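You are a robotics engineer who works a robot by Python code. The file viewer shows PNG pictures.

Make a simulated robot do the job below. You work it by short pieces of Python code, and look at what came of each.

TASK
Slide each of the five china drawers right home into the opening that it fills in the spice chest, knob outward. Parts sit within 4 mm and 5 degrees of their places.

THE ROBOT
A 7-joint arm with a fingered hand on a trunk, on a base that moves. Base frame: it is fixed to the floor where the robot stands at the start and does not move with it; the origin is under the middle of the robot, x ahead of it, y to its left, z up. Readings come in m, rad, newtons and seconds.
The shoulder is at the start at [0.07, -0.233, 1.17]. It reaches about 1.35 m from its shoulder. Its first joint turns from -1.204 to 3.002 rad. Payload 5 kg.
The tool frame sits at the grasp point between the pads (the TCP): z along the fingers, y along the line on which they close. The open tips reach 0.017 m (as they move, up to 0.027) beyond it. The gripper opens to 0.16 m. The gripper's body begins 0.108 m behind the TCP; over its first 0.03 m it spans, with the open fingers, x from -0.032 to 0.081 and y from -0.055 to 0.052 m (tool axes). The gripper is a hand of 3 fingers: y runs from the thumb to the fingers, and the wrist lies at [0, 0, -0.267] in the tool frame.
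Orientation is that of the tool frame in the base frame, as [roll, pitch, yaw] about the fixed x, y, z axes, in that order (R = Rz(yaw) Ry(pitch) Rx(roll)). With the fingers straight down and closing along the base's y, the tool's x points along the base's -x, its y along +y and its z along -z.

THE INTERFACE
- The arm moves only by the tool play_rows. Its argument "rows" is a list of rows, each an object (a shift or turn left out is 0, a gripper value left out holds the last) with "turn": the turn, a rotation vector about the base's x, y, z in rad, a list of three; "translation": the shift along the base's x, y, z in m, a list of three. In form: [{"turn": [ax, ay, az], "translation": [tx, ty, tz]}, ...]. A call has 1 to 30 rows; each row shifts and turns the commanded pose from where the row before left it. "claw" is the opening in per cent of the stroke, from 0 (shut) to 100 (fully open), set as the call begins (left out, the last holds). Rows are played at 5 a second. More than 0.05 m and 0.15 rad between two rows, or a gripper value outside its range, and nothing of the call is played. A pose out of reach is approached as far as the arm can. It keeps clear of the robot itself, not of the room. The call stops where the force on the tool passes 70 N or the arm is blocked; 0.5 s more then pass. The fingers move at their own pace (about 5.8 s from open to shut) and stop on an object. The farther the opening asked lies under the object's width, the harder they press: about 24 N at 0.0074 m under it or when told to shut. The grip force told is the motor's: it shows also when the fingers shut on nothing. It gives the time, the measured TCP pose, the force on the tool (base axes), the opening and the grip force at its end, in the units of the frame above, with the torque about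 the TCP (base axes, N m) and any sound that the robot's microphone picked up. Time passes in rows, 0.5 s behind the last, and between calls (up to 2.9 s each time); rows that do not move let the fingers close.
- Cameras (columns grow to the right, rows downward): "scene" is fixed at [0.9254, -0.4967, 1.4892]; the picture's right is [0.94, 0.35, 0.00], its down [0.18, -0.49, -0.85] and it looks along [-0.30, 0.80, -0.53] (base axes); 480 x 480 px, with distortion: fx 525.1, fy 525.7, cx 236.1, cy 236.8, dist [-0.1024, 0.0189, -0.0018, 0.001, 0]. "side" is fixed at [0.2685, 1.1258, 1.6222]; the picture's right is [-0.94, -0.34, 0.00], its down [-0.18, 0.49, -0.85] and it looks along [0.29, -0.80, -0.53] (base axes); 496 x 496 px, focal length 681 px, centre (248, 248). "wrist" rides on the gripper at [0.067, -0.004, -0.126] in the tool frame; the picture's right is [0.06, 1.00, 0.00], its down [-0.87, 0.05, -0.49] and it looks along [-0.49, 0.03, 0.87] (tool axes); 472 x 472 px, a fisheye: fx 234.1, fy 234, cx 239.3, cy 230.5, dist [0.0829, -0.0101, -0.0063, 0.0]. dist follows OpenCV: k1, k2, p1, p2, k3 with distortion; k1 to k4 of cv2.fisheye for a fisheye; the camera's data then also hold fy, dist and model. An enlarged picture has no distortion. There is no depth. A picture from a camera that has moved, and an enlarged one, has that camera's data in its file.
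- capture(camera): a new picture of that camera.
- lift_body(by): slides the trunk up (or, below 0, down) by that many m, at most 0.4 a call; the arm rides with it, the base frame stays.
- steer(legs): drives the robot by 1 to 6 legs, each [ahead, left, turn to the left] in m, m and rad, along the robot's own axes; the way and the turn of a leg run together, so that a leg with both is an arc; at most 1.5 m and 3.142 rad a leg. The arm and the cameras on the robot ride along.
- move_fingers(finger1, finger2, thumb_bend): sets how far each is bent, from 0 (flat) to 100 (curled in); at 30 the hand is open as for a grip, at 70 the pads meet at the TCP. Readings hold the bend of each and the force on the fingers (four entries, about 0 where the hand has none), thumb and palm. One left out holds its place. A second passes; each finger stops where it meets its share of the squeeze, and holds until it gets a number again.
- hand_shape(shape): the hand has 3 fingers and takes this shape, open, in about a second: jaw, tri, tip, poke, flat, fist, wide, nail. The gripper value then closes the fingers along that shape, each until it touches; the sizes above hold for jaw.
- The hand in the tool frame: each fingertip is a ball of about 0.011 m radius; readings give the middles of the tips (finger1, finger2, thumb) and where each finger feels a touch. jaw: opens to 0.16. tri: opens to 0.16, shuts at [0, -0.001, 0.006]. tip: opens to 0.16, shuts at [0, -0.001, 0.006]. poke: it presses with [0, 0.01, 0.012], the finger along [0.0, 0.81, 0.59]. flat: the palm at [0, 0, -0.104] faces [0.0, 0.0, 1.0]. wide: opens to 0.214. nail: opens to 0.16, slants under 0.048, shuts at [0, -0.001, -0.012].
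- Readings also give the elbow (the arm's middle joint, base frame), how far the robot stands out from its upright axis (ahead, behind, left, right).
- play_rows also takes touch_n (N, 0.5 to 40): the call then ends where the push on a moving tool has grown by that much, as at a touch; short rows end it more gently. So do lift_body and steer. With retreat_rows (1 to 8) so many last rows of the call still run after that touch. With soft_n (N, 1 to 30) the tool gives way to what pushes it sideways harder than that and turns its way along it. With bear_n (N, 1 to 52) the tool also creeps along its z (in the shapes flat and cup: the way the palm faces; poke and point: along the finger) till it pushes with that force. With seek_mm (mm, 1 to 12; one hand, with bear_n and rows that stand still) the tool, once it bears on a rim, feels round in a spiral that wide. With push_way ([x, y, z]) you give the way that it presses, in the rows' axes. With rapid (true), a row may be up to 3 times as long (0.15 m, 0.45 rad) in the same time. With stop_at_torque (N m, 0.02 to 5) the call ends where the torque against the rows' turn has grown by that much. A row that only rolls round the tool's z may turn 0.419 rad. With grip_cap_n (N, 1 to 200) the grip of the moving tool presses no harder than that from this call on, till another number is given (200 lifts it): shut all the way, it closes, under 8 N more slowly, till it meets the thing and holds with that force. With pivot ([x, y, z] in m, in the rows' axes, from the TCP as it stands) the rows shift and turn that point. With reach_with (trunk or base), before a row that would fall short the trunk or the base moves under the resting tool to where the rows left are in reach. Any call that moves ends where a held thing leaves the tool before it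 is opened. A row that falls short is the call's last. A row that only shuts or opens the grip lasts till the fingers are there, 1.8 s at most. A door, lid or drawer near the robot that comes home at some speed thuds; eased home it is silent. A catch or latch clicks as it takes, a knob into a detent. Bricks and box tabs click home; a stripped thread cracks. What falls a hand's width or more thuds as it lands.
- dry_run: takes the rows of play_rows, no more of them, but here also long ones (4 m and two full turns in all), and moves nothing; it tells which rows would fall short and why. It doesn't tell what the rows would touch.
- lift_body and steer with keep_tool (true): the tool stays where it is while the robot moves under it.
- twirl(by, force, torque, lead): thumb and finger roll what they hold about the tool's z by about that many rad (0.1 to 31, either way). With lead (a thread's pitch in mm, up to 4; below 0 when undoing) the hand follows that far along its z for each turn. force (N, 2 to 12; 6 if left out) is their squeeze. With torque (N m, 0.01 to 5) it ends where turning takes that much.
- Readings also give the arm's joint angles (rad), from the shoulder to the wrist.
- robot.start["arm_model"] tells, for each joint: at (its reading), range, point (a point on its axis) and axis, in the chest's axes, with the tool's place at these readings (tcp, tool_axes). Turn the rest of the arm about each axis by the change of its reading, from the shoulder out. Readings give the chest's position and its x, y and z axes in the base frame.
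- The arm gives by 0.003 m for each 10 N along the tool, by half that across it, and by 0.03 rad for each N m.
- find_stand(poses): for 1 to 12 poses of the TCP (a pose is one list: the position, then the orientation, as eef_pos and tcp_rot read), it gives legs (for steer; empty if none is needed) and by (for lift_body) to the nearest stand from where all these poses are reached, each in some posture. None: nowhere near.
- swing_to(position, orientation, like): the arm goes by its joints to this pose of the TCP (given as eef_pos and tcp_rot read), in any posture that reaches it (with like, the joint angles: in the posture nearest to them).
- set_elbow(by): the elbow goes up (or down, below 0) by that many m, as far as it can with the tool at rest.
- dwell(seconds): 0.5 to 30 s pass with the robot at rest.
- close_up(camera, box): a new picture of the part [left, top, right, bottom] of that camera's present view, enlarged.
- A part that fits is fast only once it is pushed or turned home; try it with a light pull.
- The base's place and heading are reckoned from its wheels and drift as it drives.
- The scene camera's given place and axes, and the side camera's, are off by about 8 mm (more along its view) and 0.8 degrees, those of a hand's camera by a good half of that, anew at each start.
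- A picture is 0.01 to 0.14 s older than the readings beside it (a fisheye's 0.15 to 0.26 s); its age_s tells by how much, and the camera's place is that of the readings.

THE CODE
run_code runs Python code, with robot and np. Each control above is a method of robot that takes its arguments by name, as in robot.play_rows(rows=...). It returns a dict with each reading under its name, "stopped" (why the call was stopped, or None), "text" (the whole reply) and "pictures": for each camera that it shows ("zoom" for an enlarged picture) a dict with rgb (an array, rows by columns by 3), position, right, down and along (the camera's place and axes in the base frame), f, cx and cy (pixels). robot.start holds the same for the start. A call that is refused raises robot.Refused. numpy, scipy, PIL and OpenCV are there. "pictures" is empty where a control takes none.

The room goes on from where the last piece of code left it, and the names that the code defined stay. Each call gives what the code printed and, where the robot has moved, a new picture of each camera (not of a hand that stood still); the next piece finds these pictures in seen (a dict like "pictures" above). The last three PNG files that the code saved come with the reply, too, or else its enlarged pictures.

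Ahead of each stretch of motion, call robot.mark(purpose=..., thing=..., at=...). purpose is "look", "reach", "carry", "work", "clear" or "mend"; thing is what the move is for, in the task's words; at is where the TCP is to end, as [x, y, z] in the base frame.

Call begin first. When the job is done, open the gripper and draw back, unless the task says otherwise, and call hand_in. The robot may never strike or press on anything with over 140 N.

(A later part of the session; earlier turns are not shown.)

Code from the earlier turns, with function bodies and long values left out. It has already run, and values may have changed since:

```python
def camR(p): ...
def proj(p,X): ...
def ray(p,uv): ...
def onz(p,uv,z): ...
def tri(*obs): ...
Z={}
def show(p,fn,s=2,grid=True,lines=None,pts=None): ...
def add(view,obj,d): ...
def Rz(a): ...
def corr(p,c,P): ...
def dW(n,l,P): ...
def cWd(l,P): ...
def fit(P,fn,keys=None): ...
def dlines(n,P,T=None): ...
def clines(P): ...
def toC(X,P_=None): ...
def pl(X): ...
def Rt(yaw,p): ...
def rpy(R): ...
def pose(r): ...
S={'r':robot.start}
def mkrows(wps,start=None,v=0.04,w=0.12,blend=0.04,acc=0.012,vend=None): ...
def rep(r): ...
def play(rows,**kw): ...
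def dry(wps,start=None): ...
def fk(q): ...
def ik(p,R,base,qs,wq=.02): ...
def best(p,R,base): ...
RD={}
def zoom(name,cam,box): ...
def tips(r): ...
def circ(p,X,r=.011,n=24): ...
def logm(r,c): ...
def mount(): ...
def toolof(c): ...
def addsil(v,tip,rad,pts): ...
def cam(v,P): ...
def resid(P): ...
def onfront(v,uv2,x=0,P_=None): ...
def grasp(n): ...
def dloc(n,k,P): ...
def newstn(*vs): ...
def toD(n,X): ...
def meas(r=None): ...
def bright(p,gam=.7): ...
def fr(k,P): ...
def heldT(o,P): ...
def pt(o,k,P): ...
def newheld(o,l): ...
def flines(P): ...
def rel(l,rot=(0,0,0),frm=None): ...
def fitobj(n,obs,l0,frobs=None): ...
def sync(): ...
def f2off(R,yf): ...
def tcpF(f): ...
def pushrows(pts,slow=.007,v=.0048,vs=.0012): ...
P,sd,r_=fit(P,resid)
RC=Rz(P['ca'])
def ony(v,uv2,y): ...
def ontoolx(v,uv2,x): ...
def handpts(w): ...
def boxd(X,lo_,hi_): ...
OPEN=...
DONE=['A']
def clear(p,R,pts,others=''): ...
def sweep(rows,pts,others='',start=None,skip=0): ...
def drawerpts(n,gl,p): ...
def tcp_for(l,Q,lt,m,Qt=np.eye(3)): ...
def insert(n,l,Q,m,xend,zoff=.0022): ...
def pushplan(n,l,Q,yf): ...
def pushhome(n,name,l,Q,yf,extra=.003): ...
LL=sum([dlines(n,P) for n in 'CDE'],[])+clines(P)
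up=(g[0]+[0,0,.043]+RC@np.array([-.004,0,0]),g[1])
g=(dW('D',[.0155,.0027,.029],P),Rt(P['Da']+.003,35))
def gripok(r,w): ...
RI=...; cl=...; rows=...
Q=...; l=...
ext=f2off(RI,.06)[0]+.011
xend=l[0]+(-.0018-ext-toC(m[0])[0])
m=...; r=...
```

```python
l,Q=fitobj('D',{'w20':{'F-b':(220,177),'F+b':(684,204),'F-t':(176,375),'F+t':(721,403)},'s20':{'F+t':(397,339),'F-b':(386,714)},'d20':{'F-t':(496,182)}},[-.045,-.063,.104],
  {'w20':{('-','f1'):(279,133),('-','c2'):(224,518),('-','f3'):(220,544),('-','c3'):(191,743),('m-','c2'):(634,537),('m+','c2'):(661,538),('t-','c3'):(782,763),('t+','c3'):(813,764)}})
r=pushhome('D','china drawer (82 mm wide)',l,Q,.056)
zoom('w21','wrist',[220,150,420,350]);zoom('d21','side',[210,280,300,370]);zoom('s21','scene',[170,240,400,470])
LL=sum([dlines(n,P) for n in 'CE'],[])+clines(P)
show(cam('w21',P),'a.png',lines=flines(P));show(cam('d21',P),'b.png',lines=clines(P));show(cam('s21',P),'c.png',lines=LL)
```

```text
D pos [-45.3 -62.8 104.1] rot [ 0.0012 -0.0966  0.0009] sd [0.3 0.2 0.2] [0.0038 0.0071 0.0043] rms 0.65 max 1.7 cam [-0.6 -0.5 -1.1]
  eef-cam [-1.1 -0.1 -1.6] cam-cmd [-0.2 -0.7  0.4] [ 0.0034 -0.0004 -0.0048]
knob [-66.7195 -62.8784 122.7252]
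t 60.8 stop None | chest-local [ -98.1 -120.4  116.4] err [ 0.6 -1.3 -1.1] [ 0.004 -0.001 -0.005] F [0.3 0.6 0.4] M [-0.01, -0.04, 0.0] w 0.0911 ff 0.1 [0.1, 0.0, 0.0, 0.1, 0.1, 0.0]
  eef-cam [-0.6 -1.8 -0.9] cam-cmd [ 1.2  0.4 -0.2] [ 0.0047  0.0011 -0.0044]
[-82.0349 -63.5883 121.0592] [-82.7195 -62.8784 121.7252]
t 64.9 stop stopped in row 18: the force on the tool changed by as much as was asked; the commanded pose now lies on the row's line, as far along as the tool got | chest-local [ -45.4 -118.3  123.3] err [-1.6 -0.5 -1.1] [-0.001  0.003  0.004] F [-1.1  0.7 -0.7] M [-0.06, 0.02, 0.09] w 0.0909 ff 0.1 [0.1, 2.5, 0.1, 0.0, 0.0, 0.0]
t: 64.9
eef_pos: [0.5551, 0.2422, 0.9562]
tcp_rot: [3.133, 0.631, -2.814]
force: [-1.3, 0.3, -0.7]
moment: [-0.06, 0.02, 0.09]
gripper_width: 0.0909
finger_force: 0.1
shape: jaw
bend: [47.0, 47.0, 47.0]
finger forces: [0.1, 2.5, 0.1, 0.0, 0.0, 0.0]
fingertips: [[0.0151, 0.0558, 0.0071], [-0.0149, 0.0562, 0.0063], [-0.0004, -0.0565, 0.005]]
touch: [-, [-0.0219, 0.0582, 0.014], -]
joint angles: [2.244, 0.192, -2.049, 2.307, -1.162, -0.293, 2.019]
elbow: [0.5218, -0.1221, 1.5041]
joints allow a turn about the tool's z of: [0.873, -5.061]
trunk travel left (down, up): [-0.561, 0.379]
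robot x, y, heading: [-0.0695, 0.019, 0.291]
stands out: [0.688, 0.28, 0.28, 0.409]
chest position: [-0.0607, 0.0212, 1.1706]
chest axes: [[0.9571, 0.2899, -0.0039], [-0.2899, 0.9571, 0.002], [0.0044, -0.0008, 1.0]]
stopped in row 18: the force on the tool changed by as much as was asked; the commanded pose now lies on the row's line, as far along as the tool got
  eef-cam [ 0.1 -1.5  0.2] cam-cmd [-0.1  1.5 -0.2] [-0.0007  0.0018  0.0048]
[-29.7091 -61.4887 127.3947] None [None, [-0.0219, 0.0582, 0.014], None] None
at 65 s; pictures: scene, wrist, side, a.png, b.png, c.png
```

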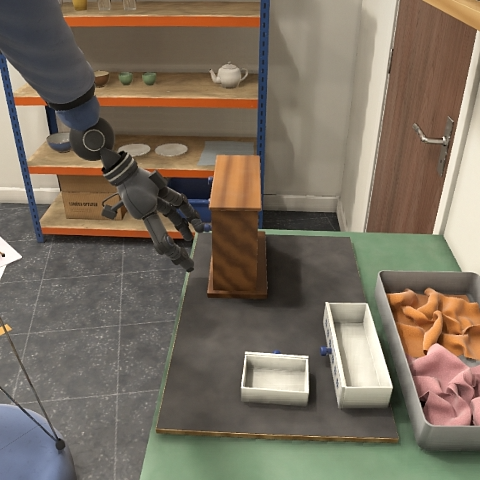

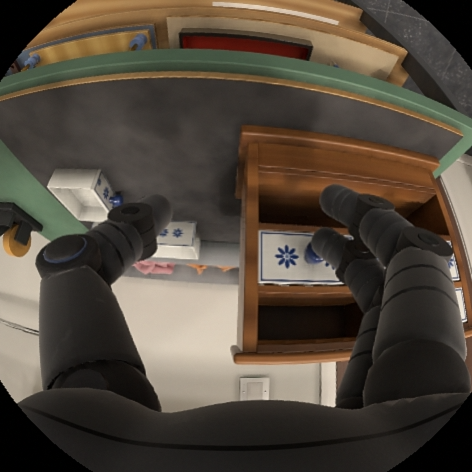

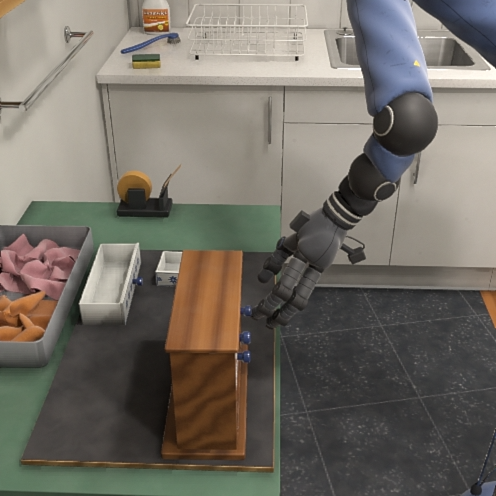

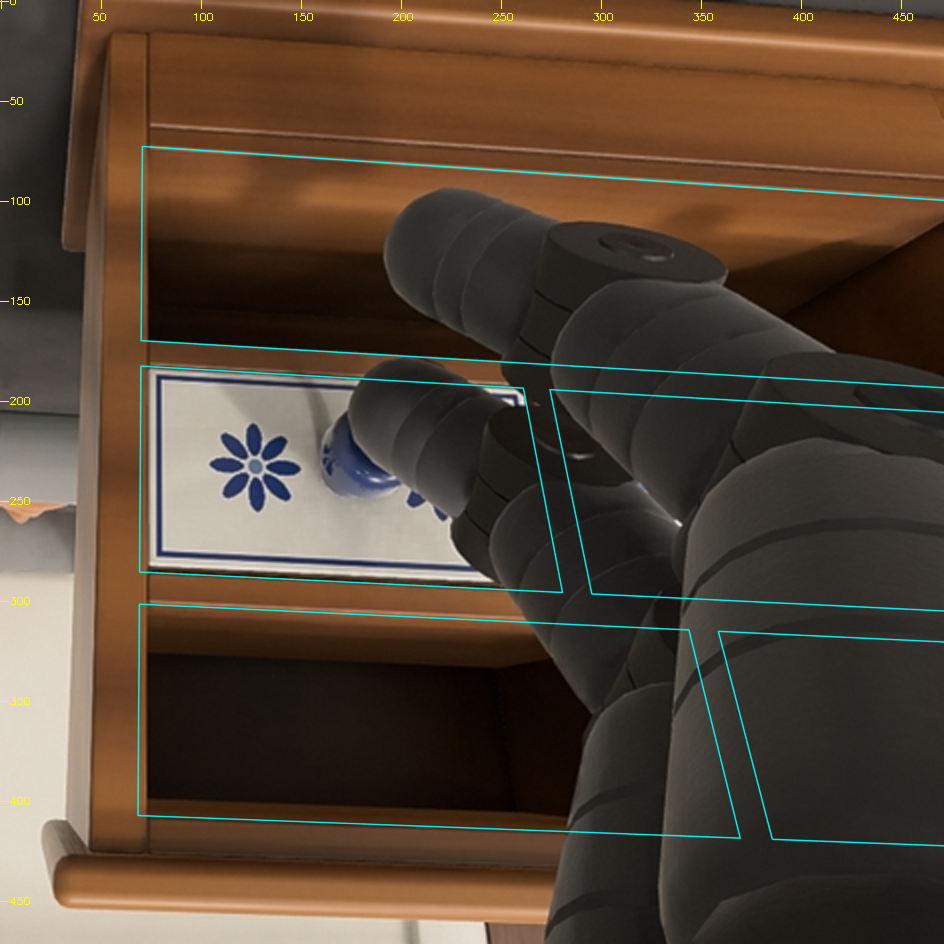

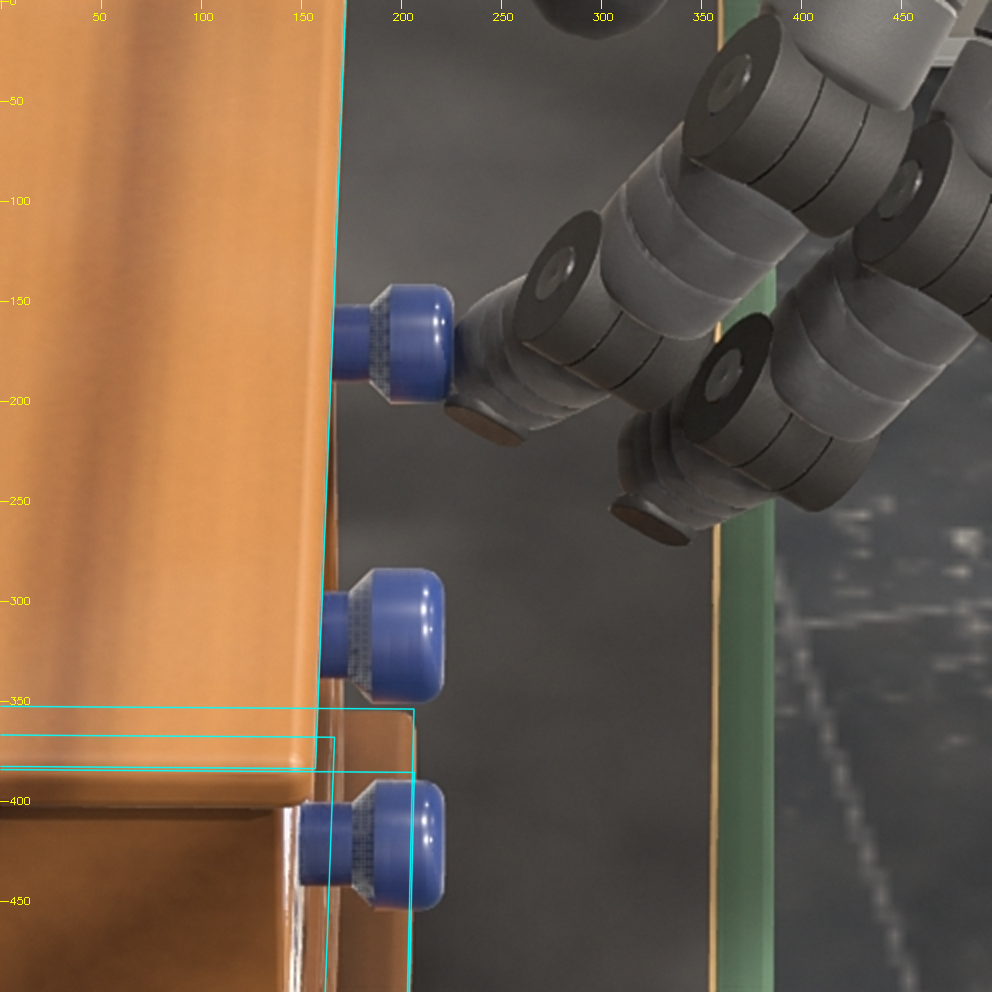

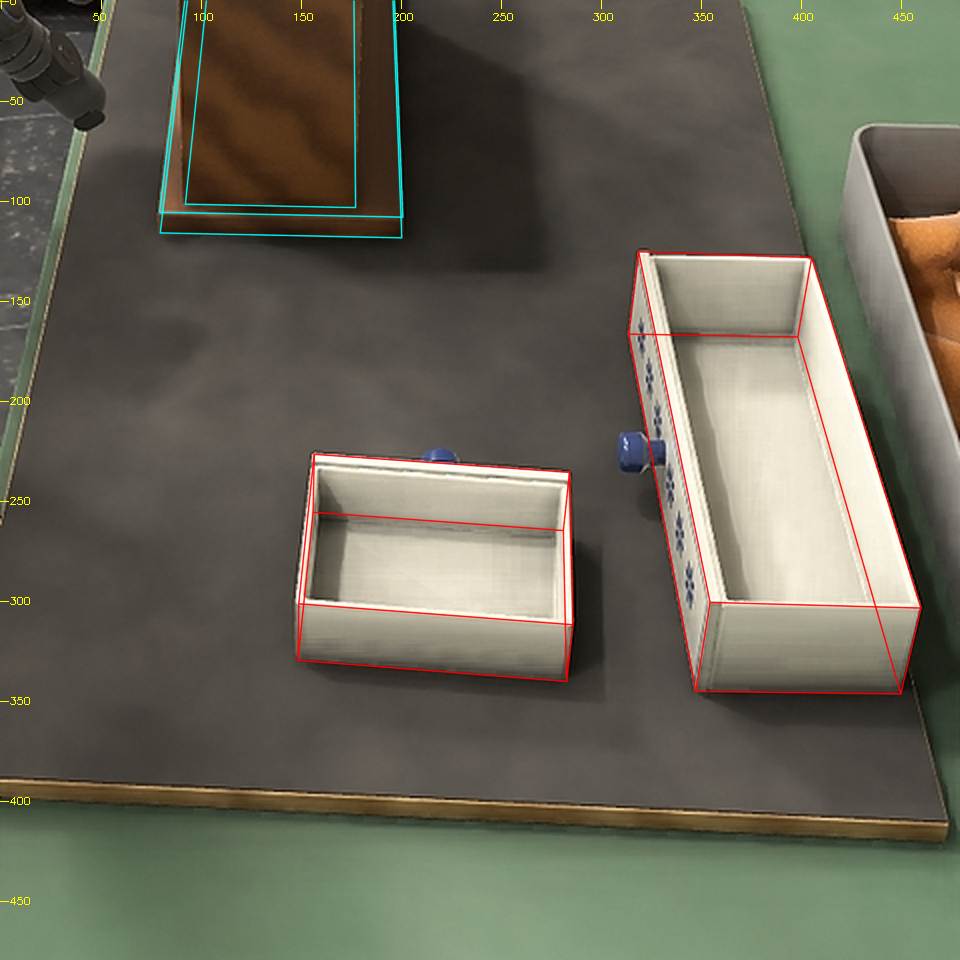

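```python
print('knob end',ony('d21',(455,344),-.063));DONE.append('D')
def tt(*o):
    X,e=tri(*[(cam(v,P),(np.array(uv)+.5)/2-.5) for v,uv in o]);p,R=pose(RD[o[0][0]]);return np.round(R.T@(X-p)*1000,1)
print('114 f dist',tt(('s9',(528,97)),('d9',(358,650))),'t dist',tt(('s9',(432,390)),('d9',(440,83))),'t mid',ontoolx('s9',(328,261),-.016))
print('89 f dist',tt(('s15',(398,203)),('d15',(600,571))),'mid',tt(('s15',(310,47)),('d15',(764,363))),'t dist',tt(('s15',(265,457)),('d15',(662,15))),'t mid',ontoolx('s15',(160,318),-.016))
print('91 f dist',tt(('s20',(550,198)),('d20',(291,496))),'mid',tt(('s20',(437,50)),('d20',(456,319))),'t dist',tt(('s20',(437,536)),('d20',(378,41))),'t mid',ontoolx('s20',(311,416),-.016))
print('77 f dist',tt(('s19',(375,202)),('d19',(583,476))),'mid',tt(('s19',(264,46)),('d19',(748,312))),'t dist',tt(('s19',(228,500)),('d19',(643,46))),'t mid',ontoolx('s19',(102,393),-.016))
print('160 t',ontoolx('wt1',(460,377),.013),ontoolx('wt1',(270,712),.016))
print('160 f',tt(('sh',(858,690)),('dh',(417,725))) )
for n,p_ in (('C',29),('C',22)):
    for oy in(0,-.004): print(p_,oy,{k:round(v*1000,1) for k,v in clear(dW('C',[.016,oy,.026],P),Rt(P['Ca'],p_),handpts(.119),'CE').items()})
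zoom('s22','scene',[80,150,220,290]);show(Z['s22'],'a.png')
```

```text
knob end [-19.6653 -63.     129.6602]
114 f dist [-26.7  76.4 -17.7] t dist [-12.8 -70.4 -19.1] t mid [-16.  -77.3 -61.5]
89 f dist [-25.9  68.1 -15.3] mid [-26.8  70.9 -56.5] t dist [-12.2 -60.6 -18. ] t mid [-16.  -77.7 -60.3]
91 f dist [-27.3  67.5 -15.7] mid [-28.4  69.7 -57. ] t dist [-13.7 -62.6 -18.8] t mid [-16.  -74.2 -58.6]
77 f dist [-25.9  63.6 -14.4] mid [-26.8  68.6 -55.3] t dist [-12.4 -55.8 -18.8] t mid [-16.  -74.3 -57.8]
160 t [ 13.  -86.  -18.6] [ 16.  -68.9 -57. ]
Traceback (most recent call last):
  File "code41", line 10, in <module>
    print('160 f',tt(('sh',(858,690)),('dh',(417,725))) )
                  ~~^^^^^^^^^^^^^^^^^^^^^^^^^^^^^^^^^^^
  File "code41", line 4, in tt
    X,e=tri(*[(cam(v,P),(np.array(uv)+.5)/2-.5) for v,uv in o]);p,R=pose(RD[o[0][0]]);return np.round(R.T@(X-p)*1000,1)
                                                                         ~~^^^^^^^^^
KeyError: 'sh'
at 65 s; pictures: none, as the robot has not moved
```

```python
for p_ in (29,25,20):
    for oy,w in((0,.117),(-.003,.118),(-.005,.122)): print(p_,oy,{k:round(float(v)*1000,1) for k,v in clear(dW('C',[.017,oy,.026],P),Rt(P['Ca'],p_),handpts(w),'CE').items()})
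sync()
g=(dW('C',[.017,-.003,.026],P),Rt(P['Ca']+.003,25))
up=(g[0]+[0,0,.042],g[1])
wp=[rel([-.028,-.006,0]),(cWd([-.06,-.24,.125],P),Rt(P['ca']-.35,30)),(g[0]+[0,0,.075],g[1]),up]
rows=mkrows(wp,v=.035,w=.13,acc=.009,blend=[.014,.05,.02]);print(len(rows))
print(sweep(rows,handpts(.118),'CE',skip=1));print(robot.dry_run(rows=rows)['text']);print(dry(wp+[g]))
```

```text
29 0 {'chest': 53.1, 'mat': 2.0, 'knobs': 152.0, 'C': 5.2, 'E': -1.8}
29 -0.003 {'chest': 51.9, 'mat': 2.0, 'knobs': 149.8, 'C': 2.7, 'E': -1.8}
29 -0.005 {'chest': 51.2, 'mat': 2.0, 'knobs': 148.3, 'C': 2.7, 'E': -1.8}
25 0 {'chest': 70.9, 'mat': 2.8, 'knobs': 156.7, 'C': 5.2, 'E': -0.7}
25 -0.003 {'chest': 70.0, 'mat': 2.8, 'knobs': 154.5, 'C': 2.7, 'E': -0.9}
25 -0.005 {'chest': 69.5, 'mat': 2.8, 'knobs': 153.0, 'C': 2.7, 'E': -1.0}
20 0 {'chest': 83.7, 'mat': 3.9, 'knobs': 163.5, 'C': 5.2, 'E': -0.2}
20 -0.003 {'chest': 82.7, 'mat': 3.9, 'knobs': 161.4, 'C': 2.7, 'E': -0.4}
20 -0.005 {'chest': 82.2, 'mat': 3.9, 'knobs': 160.0, 'C': 2.7, 'E': -0.5}
  eef-cam [ 0.1 -1.5  0.2] cam-cmd [-0.1  1.5 -0.2] [-0.0007  0.0019  0.0048]
19
{'chest': (26.1, 4), 'mat': (44.8, 18), 'knobs': (8.4, 1), 'C': (15.1, 18), 'E': (19.6, 18)}
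every row is in reach
fingertips at the last pose, as now bent (base frame): [[0.826, 0.116, 0.889], [0.833, 0.09, 0.902], [0.72, 0.075, 0.897]]
every row is in reach
fingertips at the last pose, as now bent (base frame): [[0.826, 0.116, 0.847], [0.833, 0.09, 0.86], [0.72, 0.075, 0.855]]
at 65 s; pictures: scene, wrist, side
```

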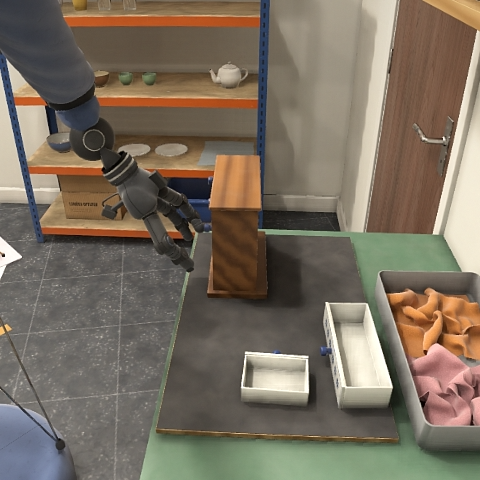

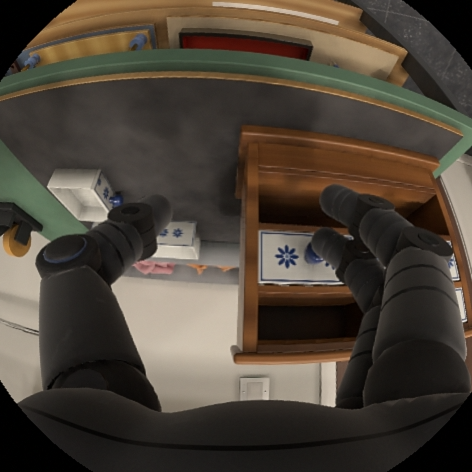

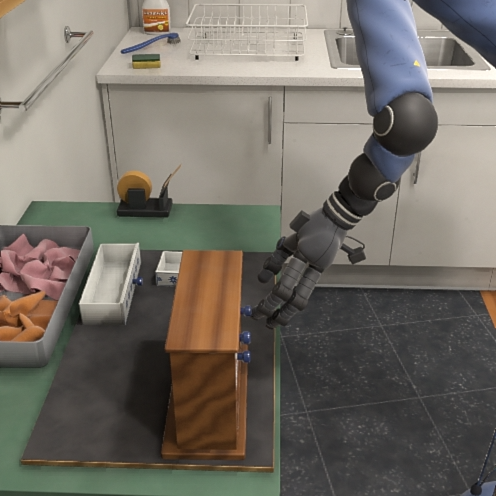

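```python
Wk=[0,.025,.077,.09,.114,.128,.16]
FD=np.array([[28.4,-12.4],[39.5,-12.2],[63.6,-14.4],[68,-15.5],[75.5,-18],[80,-19],[87,-19]])/1e3
FM=np.array([[46.6,-48.6],[54.5,-50],[68.6,-55.3],[70.4,-56.8],[73,-59],[74,-60],[71,-59]])/1e3
TD=np.array([[25,-15],[35,-16],[55.8,-18.5],[61.6,-18.5],[70.4,-19],[75.5,-19],[86,-18.6]])/1e3
TM=np.array([[50,-48.3],[59,-51],[74,-57.8],[76,-59.5],[77.3,-61],[77.3,-61],[71,-57]])/1e3
def handpts(w):
    pts=[];th=np.linspace(0,2*np.pi,24,endpoint=False);I=lambda A:[np.interp(w,Wk,A[:,0]),np.interp(w,Wk,A[:,1])]
    for x0,sg,D_,M_,rt in ((.015,1,FD,FM,.0107),(-.015,1,FD,FM,.0107),(0,-1,TD,TM,.0118)):
        d,m_=I(D_),I(M_)
        J=[np.array([x0,sg*(w/2+rt),.006]),np.array([x0,sg*d[0],d[1]]),np.array([x0,sg*m_[0],m_[1]]),np.array([x0,sg*.042,-.104])]
        for j,(r_,h) in ((1,(rt+.0005,rt+.0008)),(2,(rt+.002,rt+.0025+(.002 if sg<0 else 0)))):
            for s in(-1,0,1): pts+=[J[j]+[s*h,r_*np.cos(t),r_*np.sin(t)] for t in th]
        for j,r_ in ((0,rt),(1,rt+.001),(2,rt+.0025)):
            a=J[j+1]-J[j];b=np.cross(a,[1,0,0]);b/=np.linalg.norm(b)
            for u in np.linspace(0,1,7): pts+=[J[j]+a*u+r_*(np.cos(t)*np.array([1,0,0])+np.sin(t)*b) for t in th]
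        for e in(-.5,0,.5,1,1.4): pts+=[J[0]+(rt+.0005)*np.array([np.cos(e)*np.cos(t),np.cos(e)*np.sin(t),np.sin(e)]) for t in th]
    pts+=[[x,y,z] for x in(-.035,0,.035) for y in np.linspace(-.057,.057,7) for z in(-.105,-.135,-.167)]
    pts+=[[x,y,z] for x in(.055,.085) for y in(-.02,.015) for z in(-.118,-.155)]+[[-.05,y,z] for y in(-.015,.015) for z in(-.115,-.16)]
    pts+=[[.045*np.cos(t),.045*np.sin(t),z] for t in th for z in(-.19,-.23,-.27,-.31)]
    return np.array(pts)
def knobd(Y,hh):
    d=np.c_[np.hypot(Y[:,1],Y[:,2]-hh/2)-.0085,np.abs(Y[:,0]+.0098)-.0098];return np.where((d<0).all(1),d.max(1),np.linalg.norm(np.maximum(d,0),axis=1))
def clear(p,R,pts,others=''):
    W=p+pts@R.T;X=(W-[P['cx'],P['cy'],P['z0']])@RC;h=P['cW']/2
    o={'chest':min(boxd(X,[0,-h,0],[P['cD'],h,.2]).min(),boxd(X,[-.0055,-h-.0055,.199],[.091,h+.0055,.207]).min(),boxd(X,[-.013,-h-.0075,0],[.109,h+.0075,.013]).min()),'mat':X[:,2].min()}
    o['knobs']=min(knobd(X-[0,*OPEN[n]],P[n+'h']).min() for n in DONE)
    for n in others:
        Y=(W-[P[n+'x'],P[n+'y'],P['z0']])@Rz(P[n+'a']);hh=P[n+'h']
        o[n]=min(boxd(Y,[0,-P[n+'w']/2,0],[P['L'],P[n+'w']/2,hh]).min(),knobd(Y,hh).min())
    return o
fm=lambda d:{k:round(float(v)*1000,1) for k,v in d.items()}
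H=handpts(.118)
for p_ in (29,25,21,17):
    for gx in(.016,.018,.02):
        c=[clear(dW('C',[gx,-.003,.026+dz],P),Rt(P['Ca'],p_),H,'CE') for dz in np.arange(0,.04,.004)]
        ins=clear(cWd([-.06+gx,OPEN['C'][0],OPEN['C'][1]+.027],P),Rt(P['ca'],p_),H)['chest']
        print(p_,gx,'E',round(min(a['E'] for a in c)*1000,1),'max depth',round((P['L']-.06+ins)*1000,1))
```

```text
29 0.016 E -0.0 max depth 33.6
29 0.018 E 1.7 max depth 31.9
29 0.02 E 3.3 max depth 30.2
25 0.016 E 1.5 max depth 34.2
25 0.018 E 2.9 max depth 32.6
25 0.02 E 4.5 max depth 30.8
21 0.016 E 2.4 max depth 34.6
21 0.018 E 4.3 max depth 32.9
21 0.02 E 6.0 max depth 30.9
17 0.016 E 3.0 max depth 34.5
17 0.018 E 5.0 max depth 32.5
17 0.02 E 6.9 max depth 30.5
at 65 s; pictures: none, as the robot has not moved
```

```python
g=(dW('C',[.0178,-.002,.0252],P),Rt(P['Ca']+.003,21))
up=(g[0]+[0,0,.04],g[1])
wp=[rel([-.028,-.006,0]),(cWd([-.06,-.24,.125],P),Rt(P['ca']-.35,30)),(g[0]+[0,0,.072],g[1]),up]
rows=mkrows(wp,v=.035,w=.13,acc=.009,blend=[.014,.05,.02]);print(len(rows))
cl=sweep(rows,H,'CE',skip=1);print(cl);d=dry(wp+[g]);print(d)
robot.mark(purpose='reach',thing='china drawer (106 mm wide)',at=list(map(float,g[0])))
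if d.startswith('every') and min(v[0] for v in cl.values())>4:
    r=play(rows,claw=74);m=meas();print(toD('C',m[0])*1000,r['fingertips'],r['joint angles'])
    zoom('w23','wrist',[140,80,420,360]);zoom('s23','scene',[220,290,360,430])
    for v,f in (('w23','a.png'),('s23','b.png')):
        c=cam(v,P);show(c,f,lines=LL+sum([circ(c,t) for t in tips(r)],[]))
```

```text
19
{'chest': (26.1, 4), 'mat': (43.2, 18), 'knobs': (9.0, 1), 'C': (14.4, 18), 'E': (18.1, 18)}
every row is in reach
fingertips at the last pose, as now bent (base frame): [[0.827, 0.116, 0.847], [0.834, 0.09, 0.858], [0.721, 0.075, 0.854]]
t 69.9 stop None | chest-local [ 116.5 -331.    66. ] err [ 0.8 -0.7  0.8] [-0.002  0.004 -0.   ] F [-0.4 -0.1  0.6] M [0.03, 0.0, -0.01] w 0.1192 ff 0.0 [0.0, 0.1, 0.0, 0.1, 0.0, 0.0]
  eef-cam [-0.6 -0.3 -0.3] cam-cmd [ 1.5 -0.5  1.1] [0.     0.0043 0.0014]
[18.6824 -1.0397 66.1166] [[0.0149, 0.0702, 0.0071], [-0.0145, 0.0697, 0.0067], [-0.0005, -0.0705, 0.0046]] [2.093, 0.23, -2.3, 1.587, -1.353, 0.387, 2.759]
at 70 s; pictures: scene, wrist, side, a.png, b.png
```

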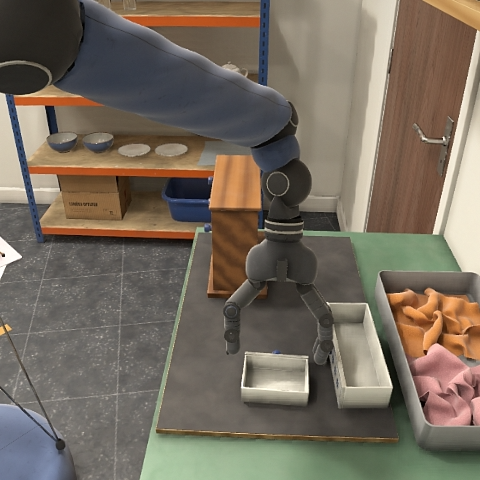

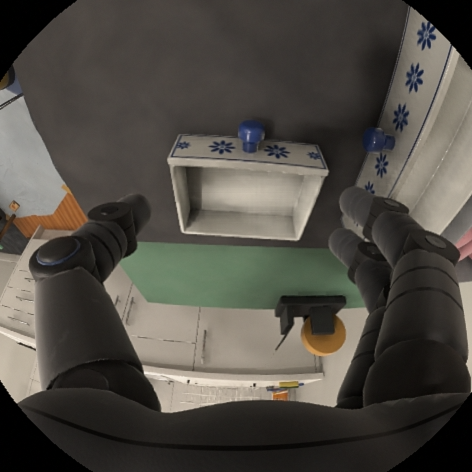

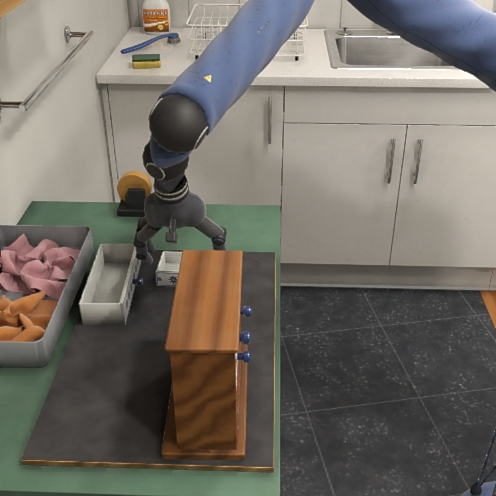

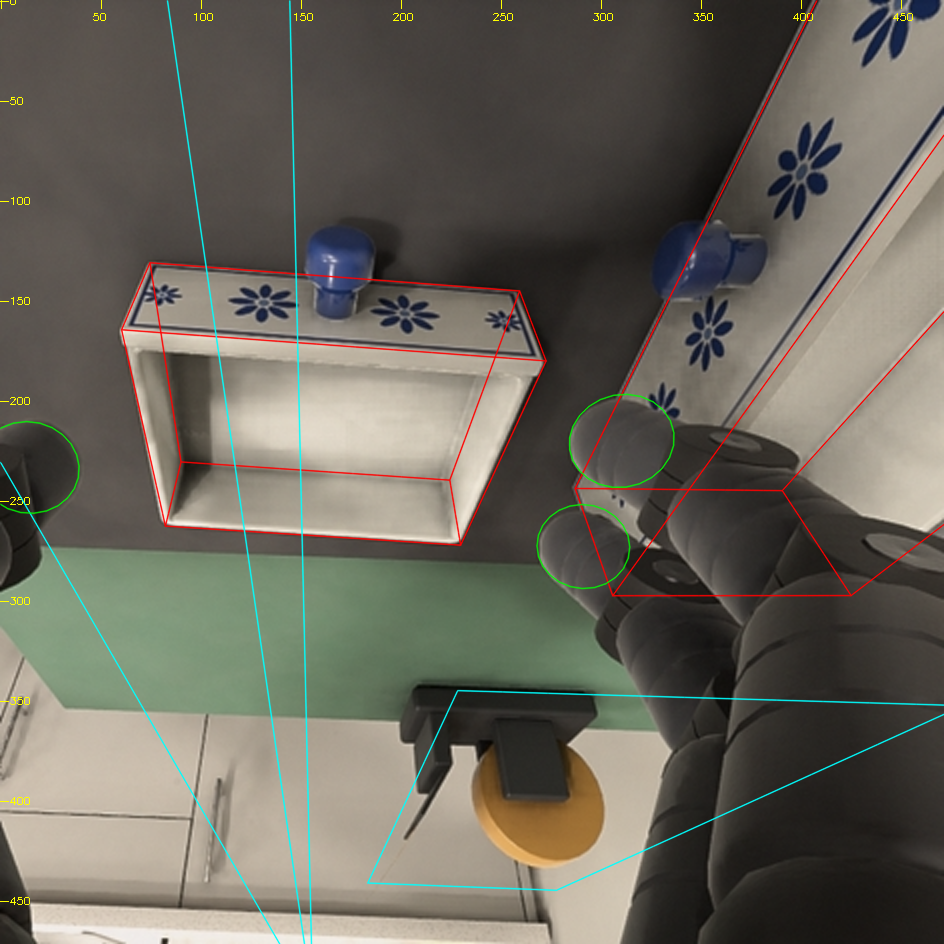

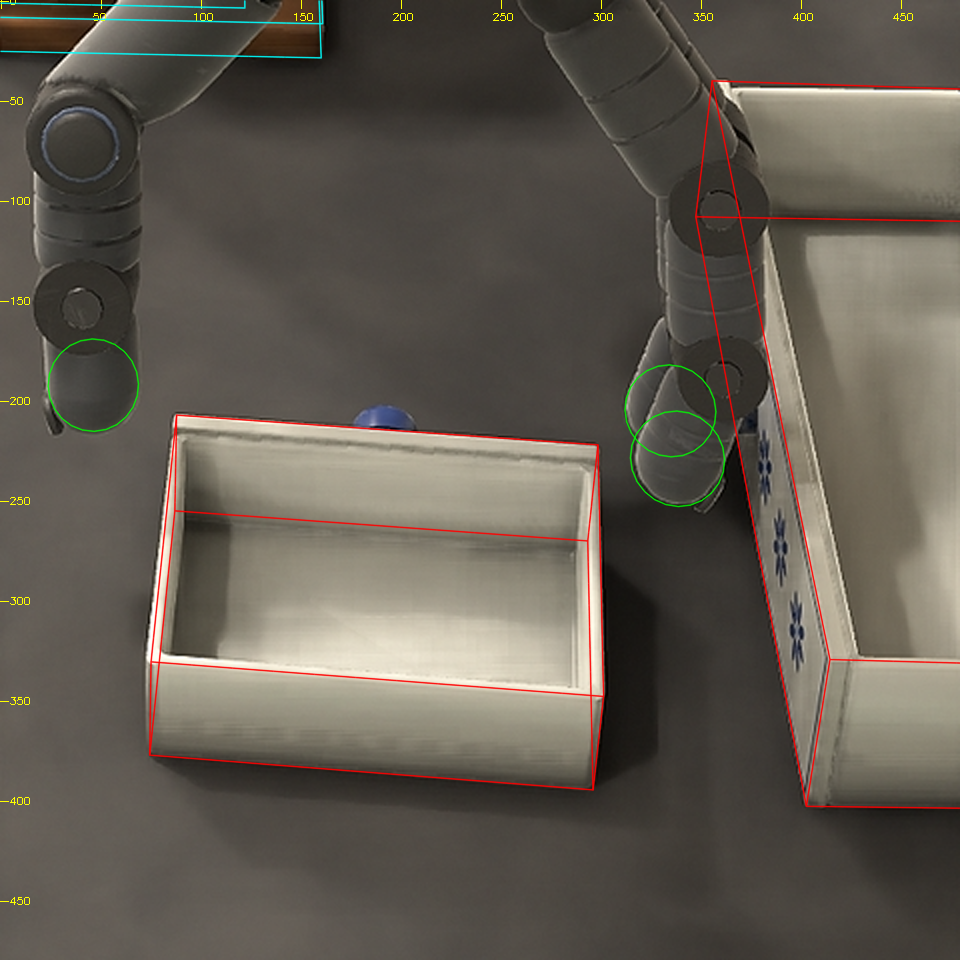

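```python
S['cmd']=(m[0],S['cmd'][1])
g=(dW('C',[.0175,-.0015,.0255],P),Rt(P['Ca'],21))
r=play(mkrows([g],acc=.008),touch_n=3.5)
if not r['stopped']:
    r=play([{}]*3,claw=54,grip_cap_n=16);print(r.get('touch'))
    m=sync();gl=toD('C',m[0]);print(gl*1000);gl[1]=.0008
    if gripok(r,P['Cw']):
        RI=Rt(P['ca'],22);p0,R0=S['cmd']
        t=np.array([-.104,OPEN['C'][0],OPEN['C'][1]+.0025])+gl
        wp=[(p0+RC@[-.012,-.002,.052],R0),(cWd([-.095,-.25,.15],P),Rt(P['ca']-.2,22)),(cWd([-.10,t[1]-.045,t[2]],P),RI),(cWd(t,P),RI)]
        rows=mkrows(wp,v=.035,w=.12,acc=.009,blend=[.022,.05,.03]);print(len(rows))
        pts=np.vstack([handpts(.102),drawerpts('C',gl,21)]);cl=sweep(rows,pts,'E',skip=1);print(cl);d=dry(wp);print(d)
        robot.mark(purpose='carry',thing='china drawer (106 mm wide)',at=list(map(float,cWd([-.029,t[1],t[2]],P))))
        if d.startswith('every') and min(v[0] for v in cl.values())>4:
            r=play(rows);m=meas();print(toC(m[0])*1000)
            zoom('w24','wrist',[135,125,365,355]);zoom('s24','scene',[140,145,240,245]);zoom('d24','side',[230,255,330,355])
            for v,f in (('w24','a.png'),('s24','b.png'),('d24','c.png')): show(cam(v,P),f)
```

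```text
t 72.0 stop None | chest-local [ 116.3 -330.3   25.6] err [ 0.  -0.6  0.1] [-0.002  0.004  0.003] F [ 0.2 -0.4  0.2] M [-0.01, 0.0, 0.0] w 0.1192 ff 0.0 [0.0, 0.0, 0.0, 0.0, 0.0, 0.0]
t 73.4 stop None | chest-local [ 116.3 -330.3   25.8] err [ 0.  -0.6  0.3] [-0.002  0.006  0.002] F [ 1.   0.3 -0.5] M [-0.03, 0.04, 0.0] w 0.0994 ff 16.1 [7.9, 7.5, 0.0, 0.0, 14.5, 0.0]
[[0.0156, 0.0519, 0.0056], [-0.015, 0.0516, 0.0063], [-0.0003, -0.0543, 0.0058]]
  eef-cam [2.  1.1 0.9] cam-cmd [-2.  -1.7 -0.7] [-0.0007  0.0057  0.003 ]
[18.3394 -2.7175 25.2932]
23
{'chest': (19.8, 22), 'mat': (9.5, 1), 'knobs': (25.0, 22), 'E': (7.9, 1)}
every row is in reach
fingertips at the last pose, as now bent (base frame): [[0.466, 0.348, 1.007], [0.492, 0.357, 1.019], [0.518, 0.236, 1.014]]
t 78.5 stop None | chest-local [-84.2 -49.9 187. ] err [1.3 0.7 1.3] [0.003 0.002 0.001] F [ 0.  -0.5 -1.7] M [0.02, 0.08, 0.01] w 0.0995 ff 15.3 [7.4, 7.0, 0.0, 0.1, 14.4, 0.1]
  eef-cam [ 0.3 -0.7 -0.7] cam-cmd [1.  1.4 2.1] [0.0031 0.0042 0.0014]
[-84.2249 -49.4644 187.3259]
at 78 s; pictures: scene, wrist, side, a.png, b.png, c.png
```

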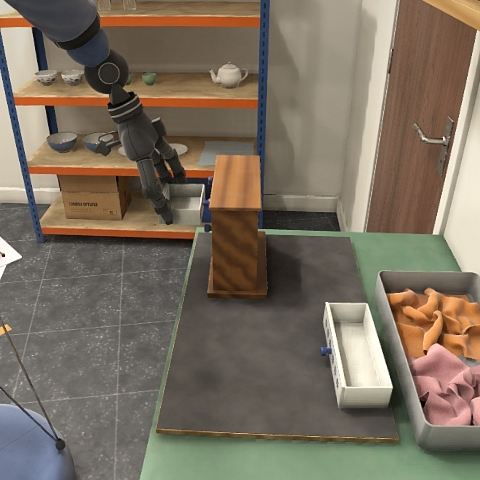

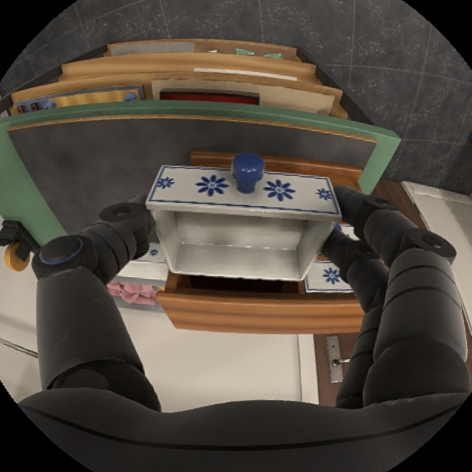

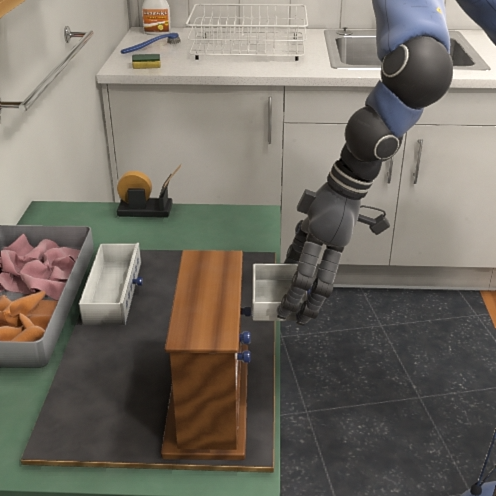

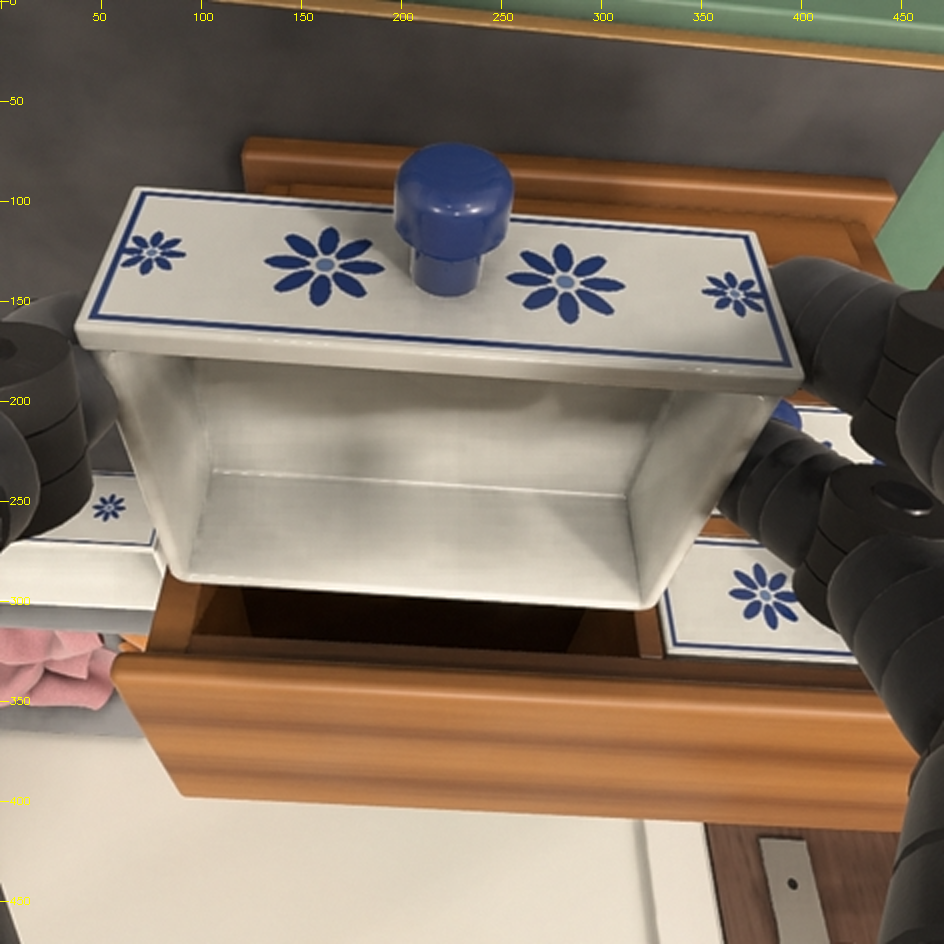

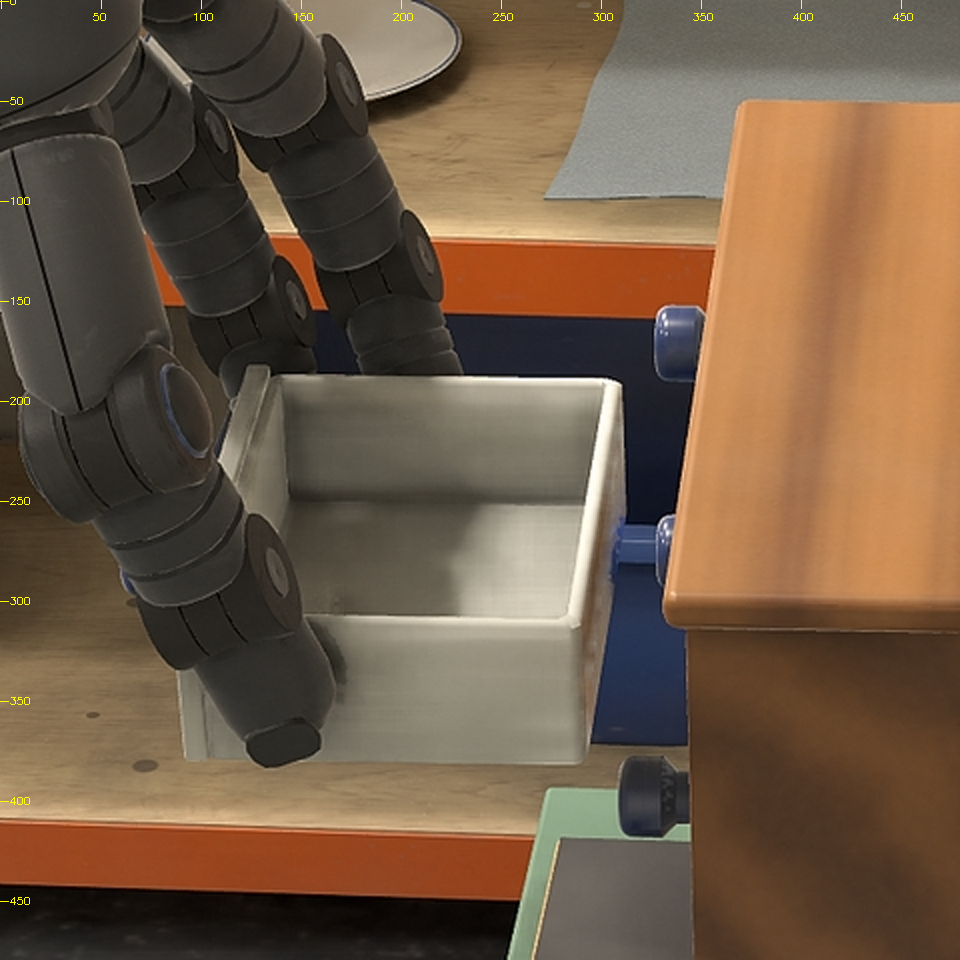

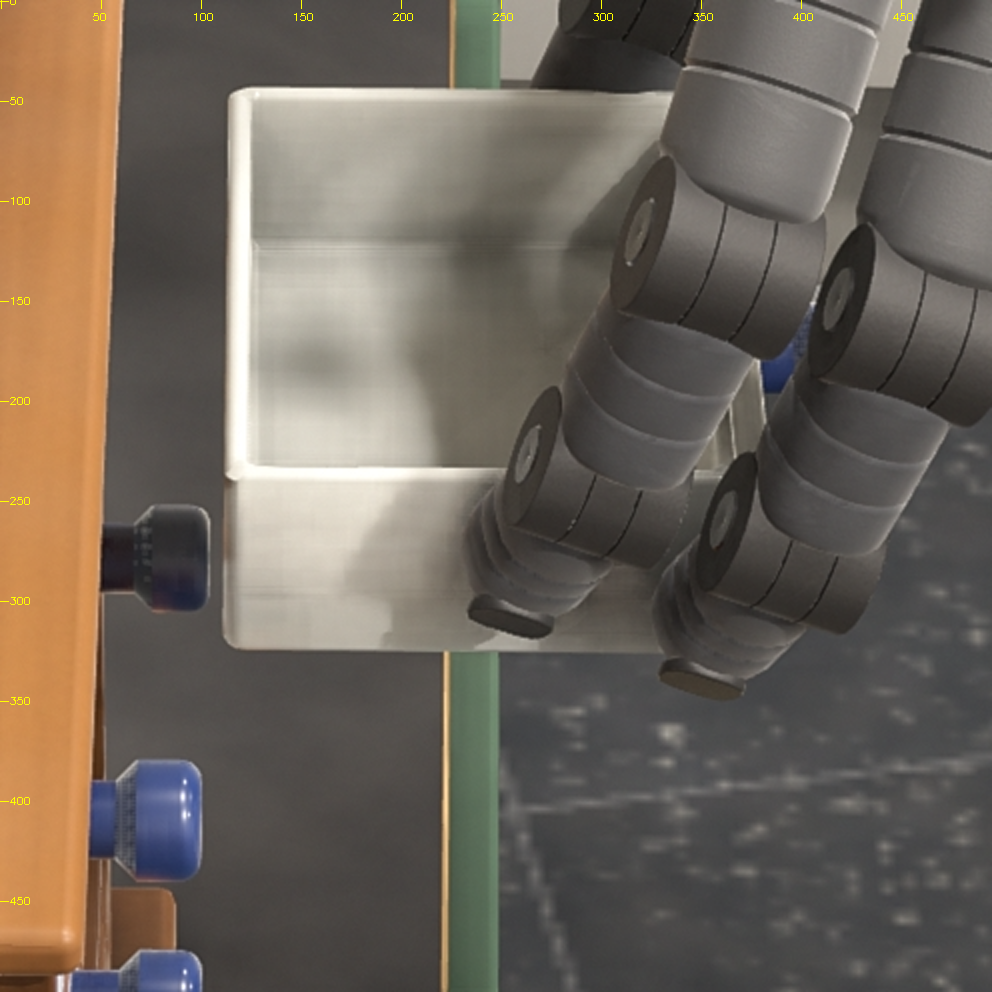

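```python
l,Q=fitobj('C',{'w24':{'F-b':(135,186),'F+b':(756,231),'F-t':(74,325),'F+t':(804,375),'K-t':(173,581),'K+t':(655,611)},
 's24':{'F+t':(249,364),'K+t':(623,379),'K-t':(581,628),'K-b':(583,766),'F-b':(184,759)},
 'd24':{'K-t':(229,87),'K+t':(223,479),'K+b':(226,651)}},[-.103,-.051,.161],
 {'w24':{('-','c3'):(192,634),('t-','c3'):(639,656),('t+','c3'):(663,657)}})
print((l+Q@[P['L'],0,0])*1000,OPEN['C'])
w_=tcp_for(l,Q,[-.055,OPEN['C'][0],OPEN['C'][1]+.001],m);c_=clear(w_[0]+m[0]-S['cmd'][0],w_[1],handpts(.112));print(fm(c_))
xend=-.055+c_['chest']-.0012;print(xend)
if np.abs(l-[-.103,-.051,.161]).max()<.004:
    r=insert('C',l,Q,m,xend);m=meas();print(toC(m[0])*1000,r.get('touch'))
    F=RC.T@np.array(r['force'])
    if not r['stopped'] and abs(F[0])<2.2:
        robot.mark(purpose='clear',thing='china drawer (106 mm wide)',at=list(map(float,m[0])))
        r=play([{}],claw=71.5);m=meas();print(toC(m[0])*1000,r['fingertips'])
    zoom('w25','wrist',[130,120,370,360]);zoom('s25','scene',[150,145,250,245]);zoom('d25','side',[220,255,320,355])
    for v,f in (('w25','a.png'),('s25','b.png'),('d25','c.png')): show(cam(v,P),f)
```

```text
C pos [-101.7  -51.5  160.8] rot [ 0.0114  0.0045 -0.0006] sd [0.1 0.2 0.2] [0.0026 0.0029 0.0018] rms 1.06 max 2.2 cam [ 0.7 -1.  -1.1]
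[-22.4791 -51.5425 160.4942] (np.float64(-0.050904156177791114), np.float64(0.15782831661563454))
{'chest': 9.6, 'mat': 162.3, 'knobs': 21.0}
-0.04664892737114169
t 81.7 stop None | chest-local [-28.4 -48.8 185.1] err [2.1 1.1 1.8] [-0.001 -0.003 -0.001] F [-0.3  0.5 -1.5] M [-0.06, 0.01, -0.02] w 0.0995 ff 15.6 [7.3, 7.0, 0.0, 0.0, 14.3, 0.1]
  eef-cam [0.5 0.2 0.3] cam-cmd [1.5 0.9 1.5] [-0.0023 -0.0007 -0.0007]
[-28.6738 -48.7855 184.9009] [[0.0145, 0.0524, 0.0067], [-0.0153, 0.0524, 0.0065], [0.0003, -0.0545, 0.0031]]
t 83.0 stop None | chest-local [-28.4 -48.9 185. ] err [2.1 1.  1.7] [-0.001  0.     0.001] F [-0.3  1.1  0.4] M [0.03, 0.03, 0.02] w 0.1123 ff 0.1 [0.0, 0.0, 0.1, 0.0, 0.1, 0.0]
  eef-cam [0.4 0.1 0.4] cam-cmd [1.6 0.9 1.3] [-0.0016  0.0004 -0.0007]
[-28.6449 -48.8665 184.76  ] [[0.0157, 0.0669, 0.0054], [-0.0153, 0.0665, 0.0057], [0.0003, -0.0702, 0.0058]]
at 83 s; pictures: scene, wrist, side, a.png, b.png, c.png
```

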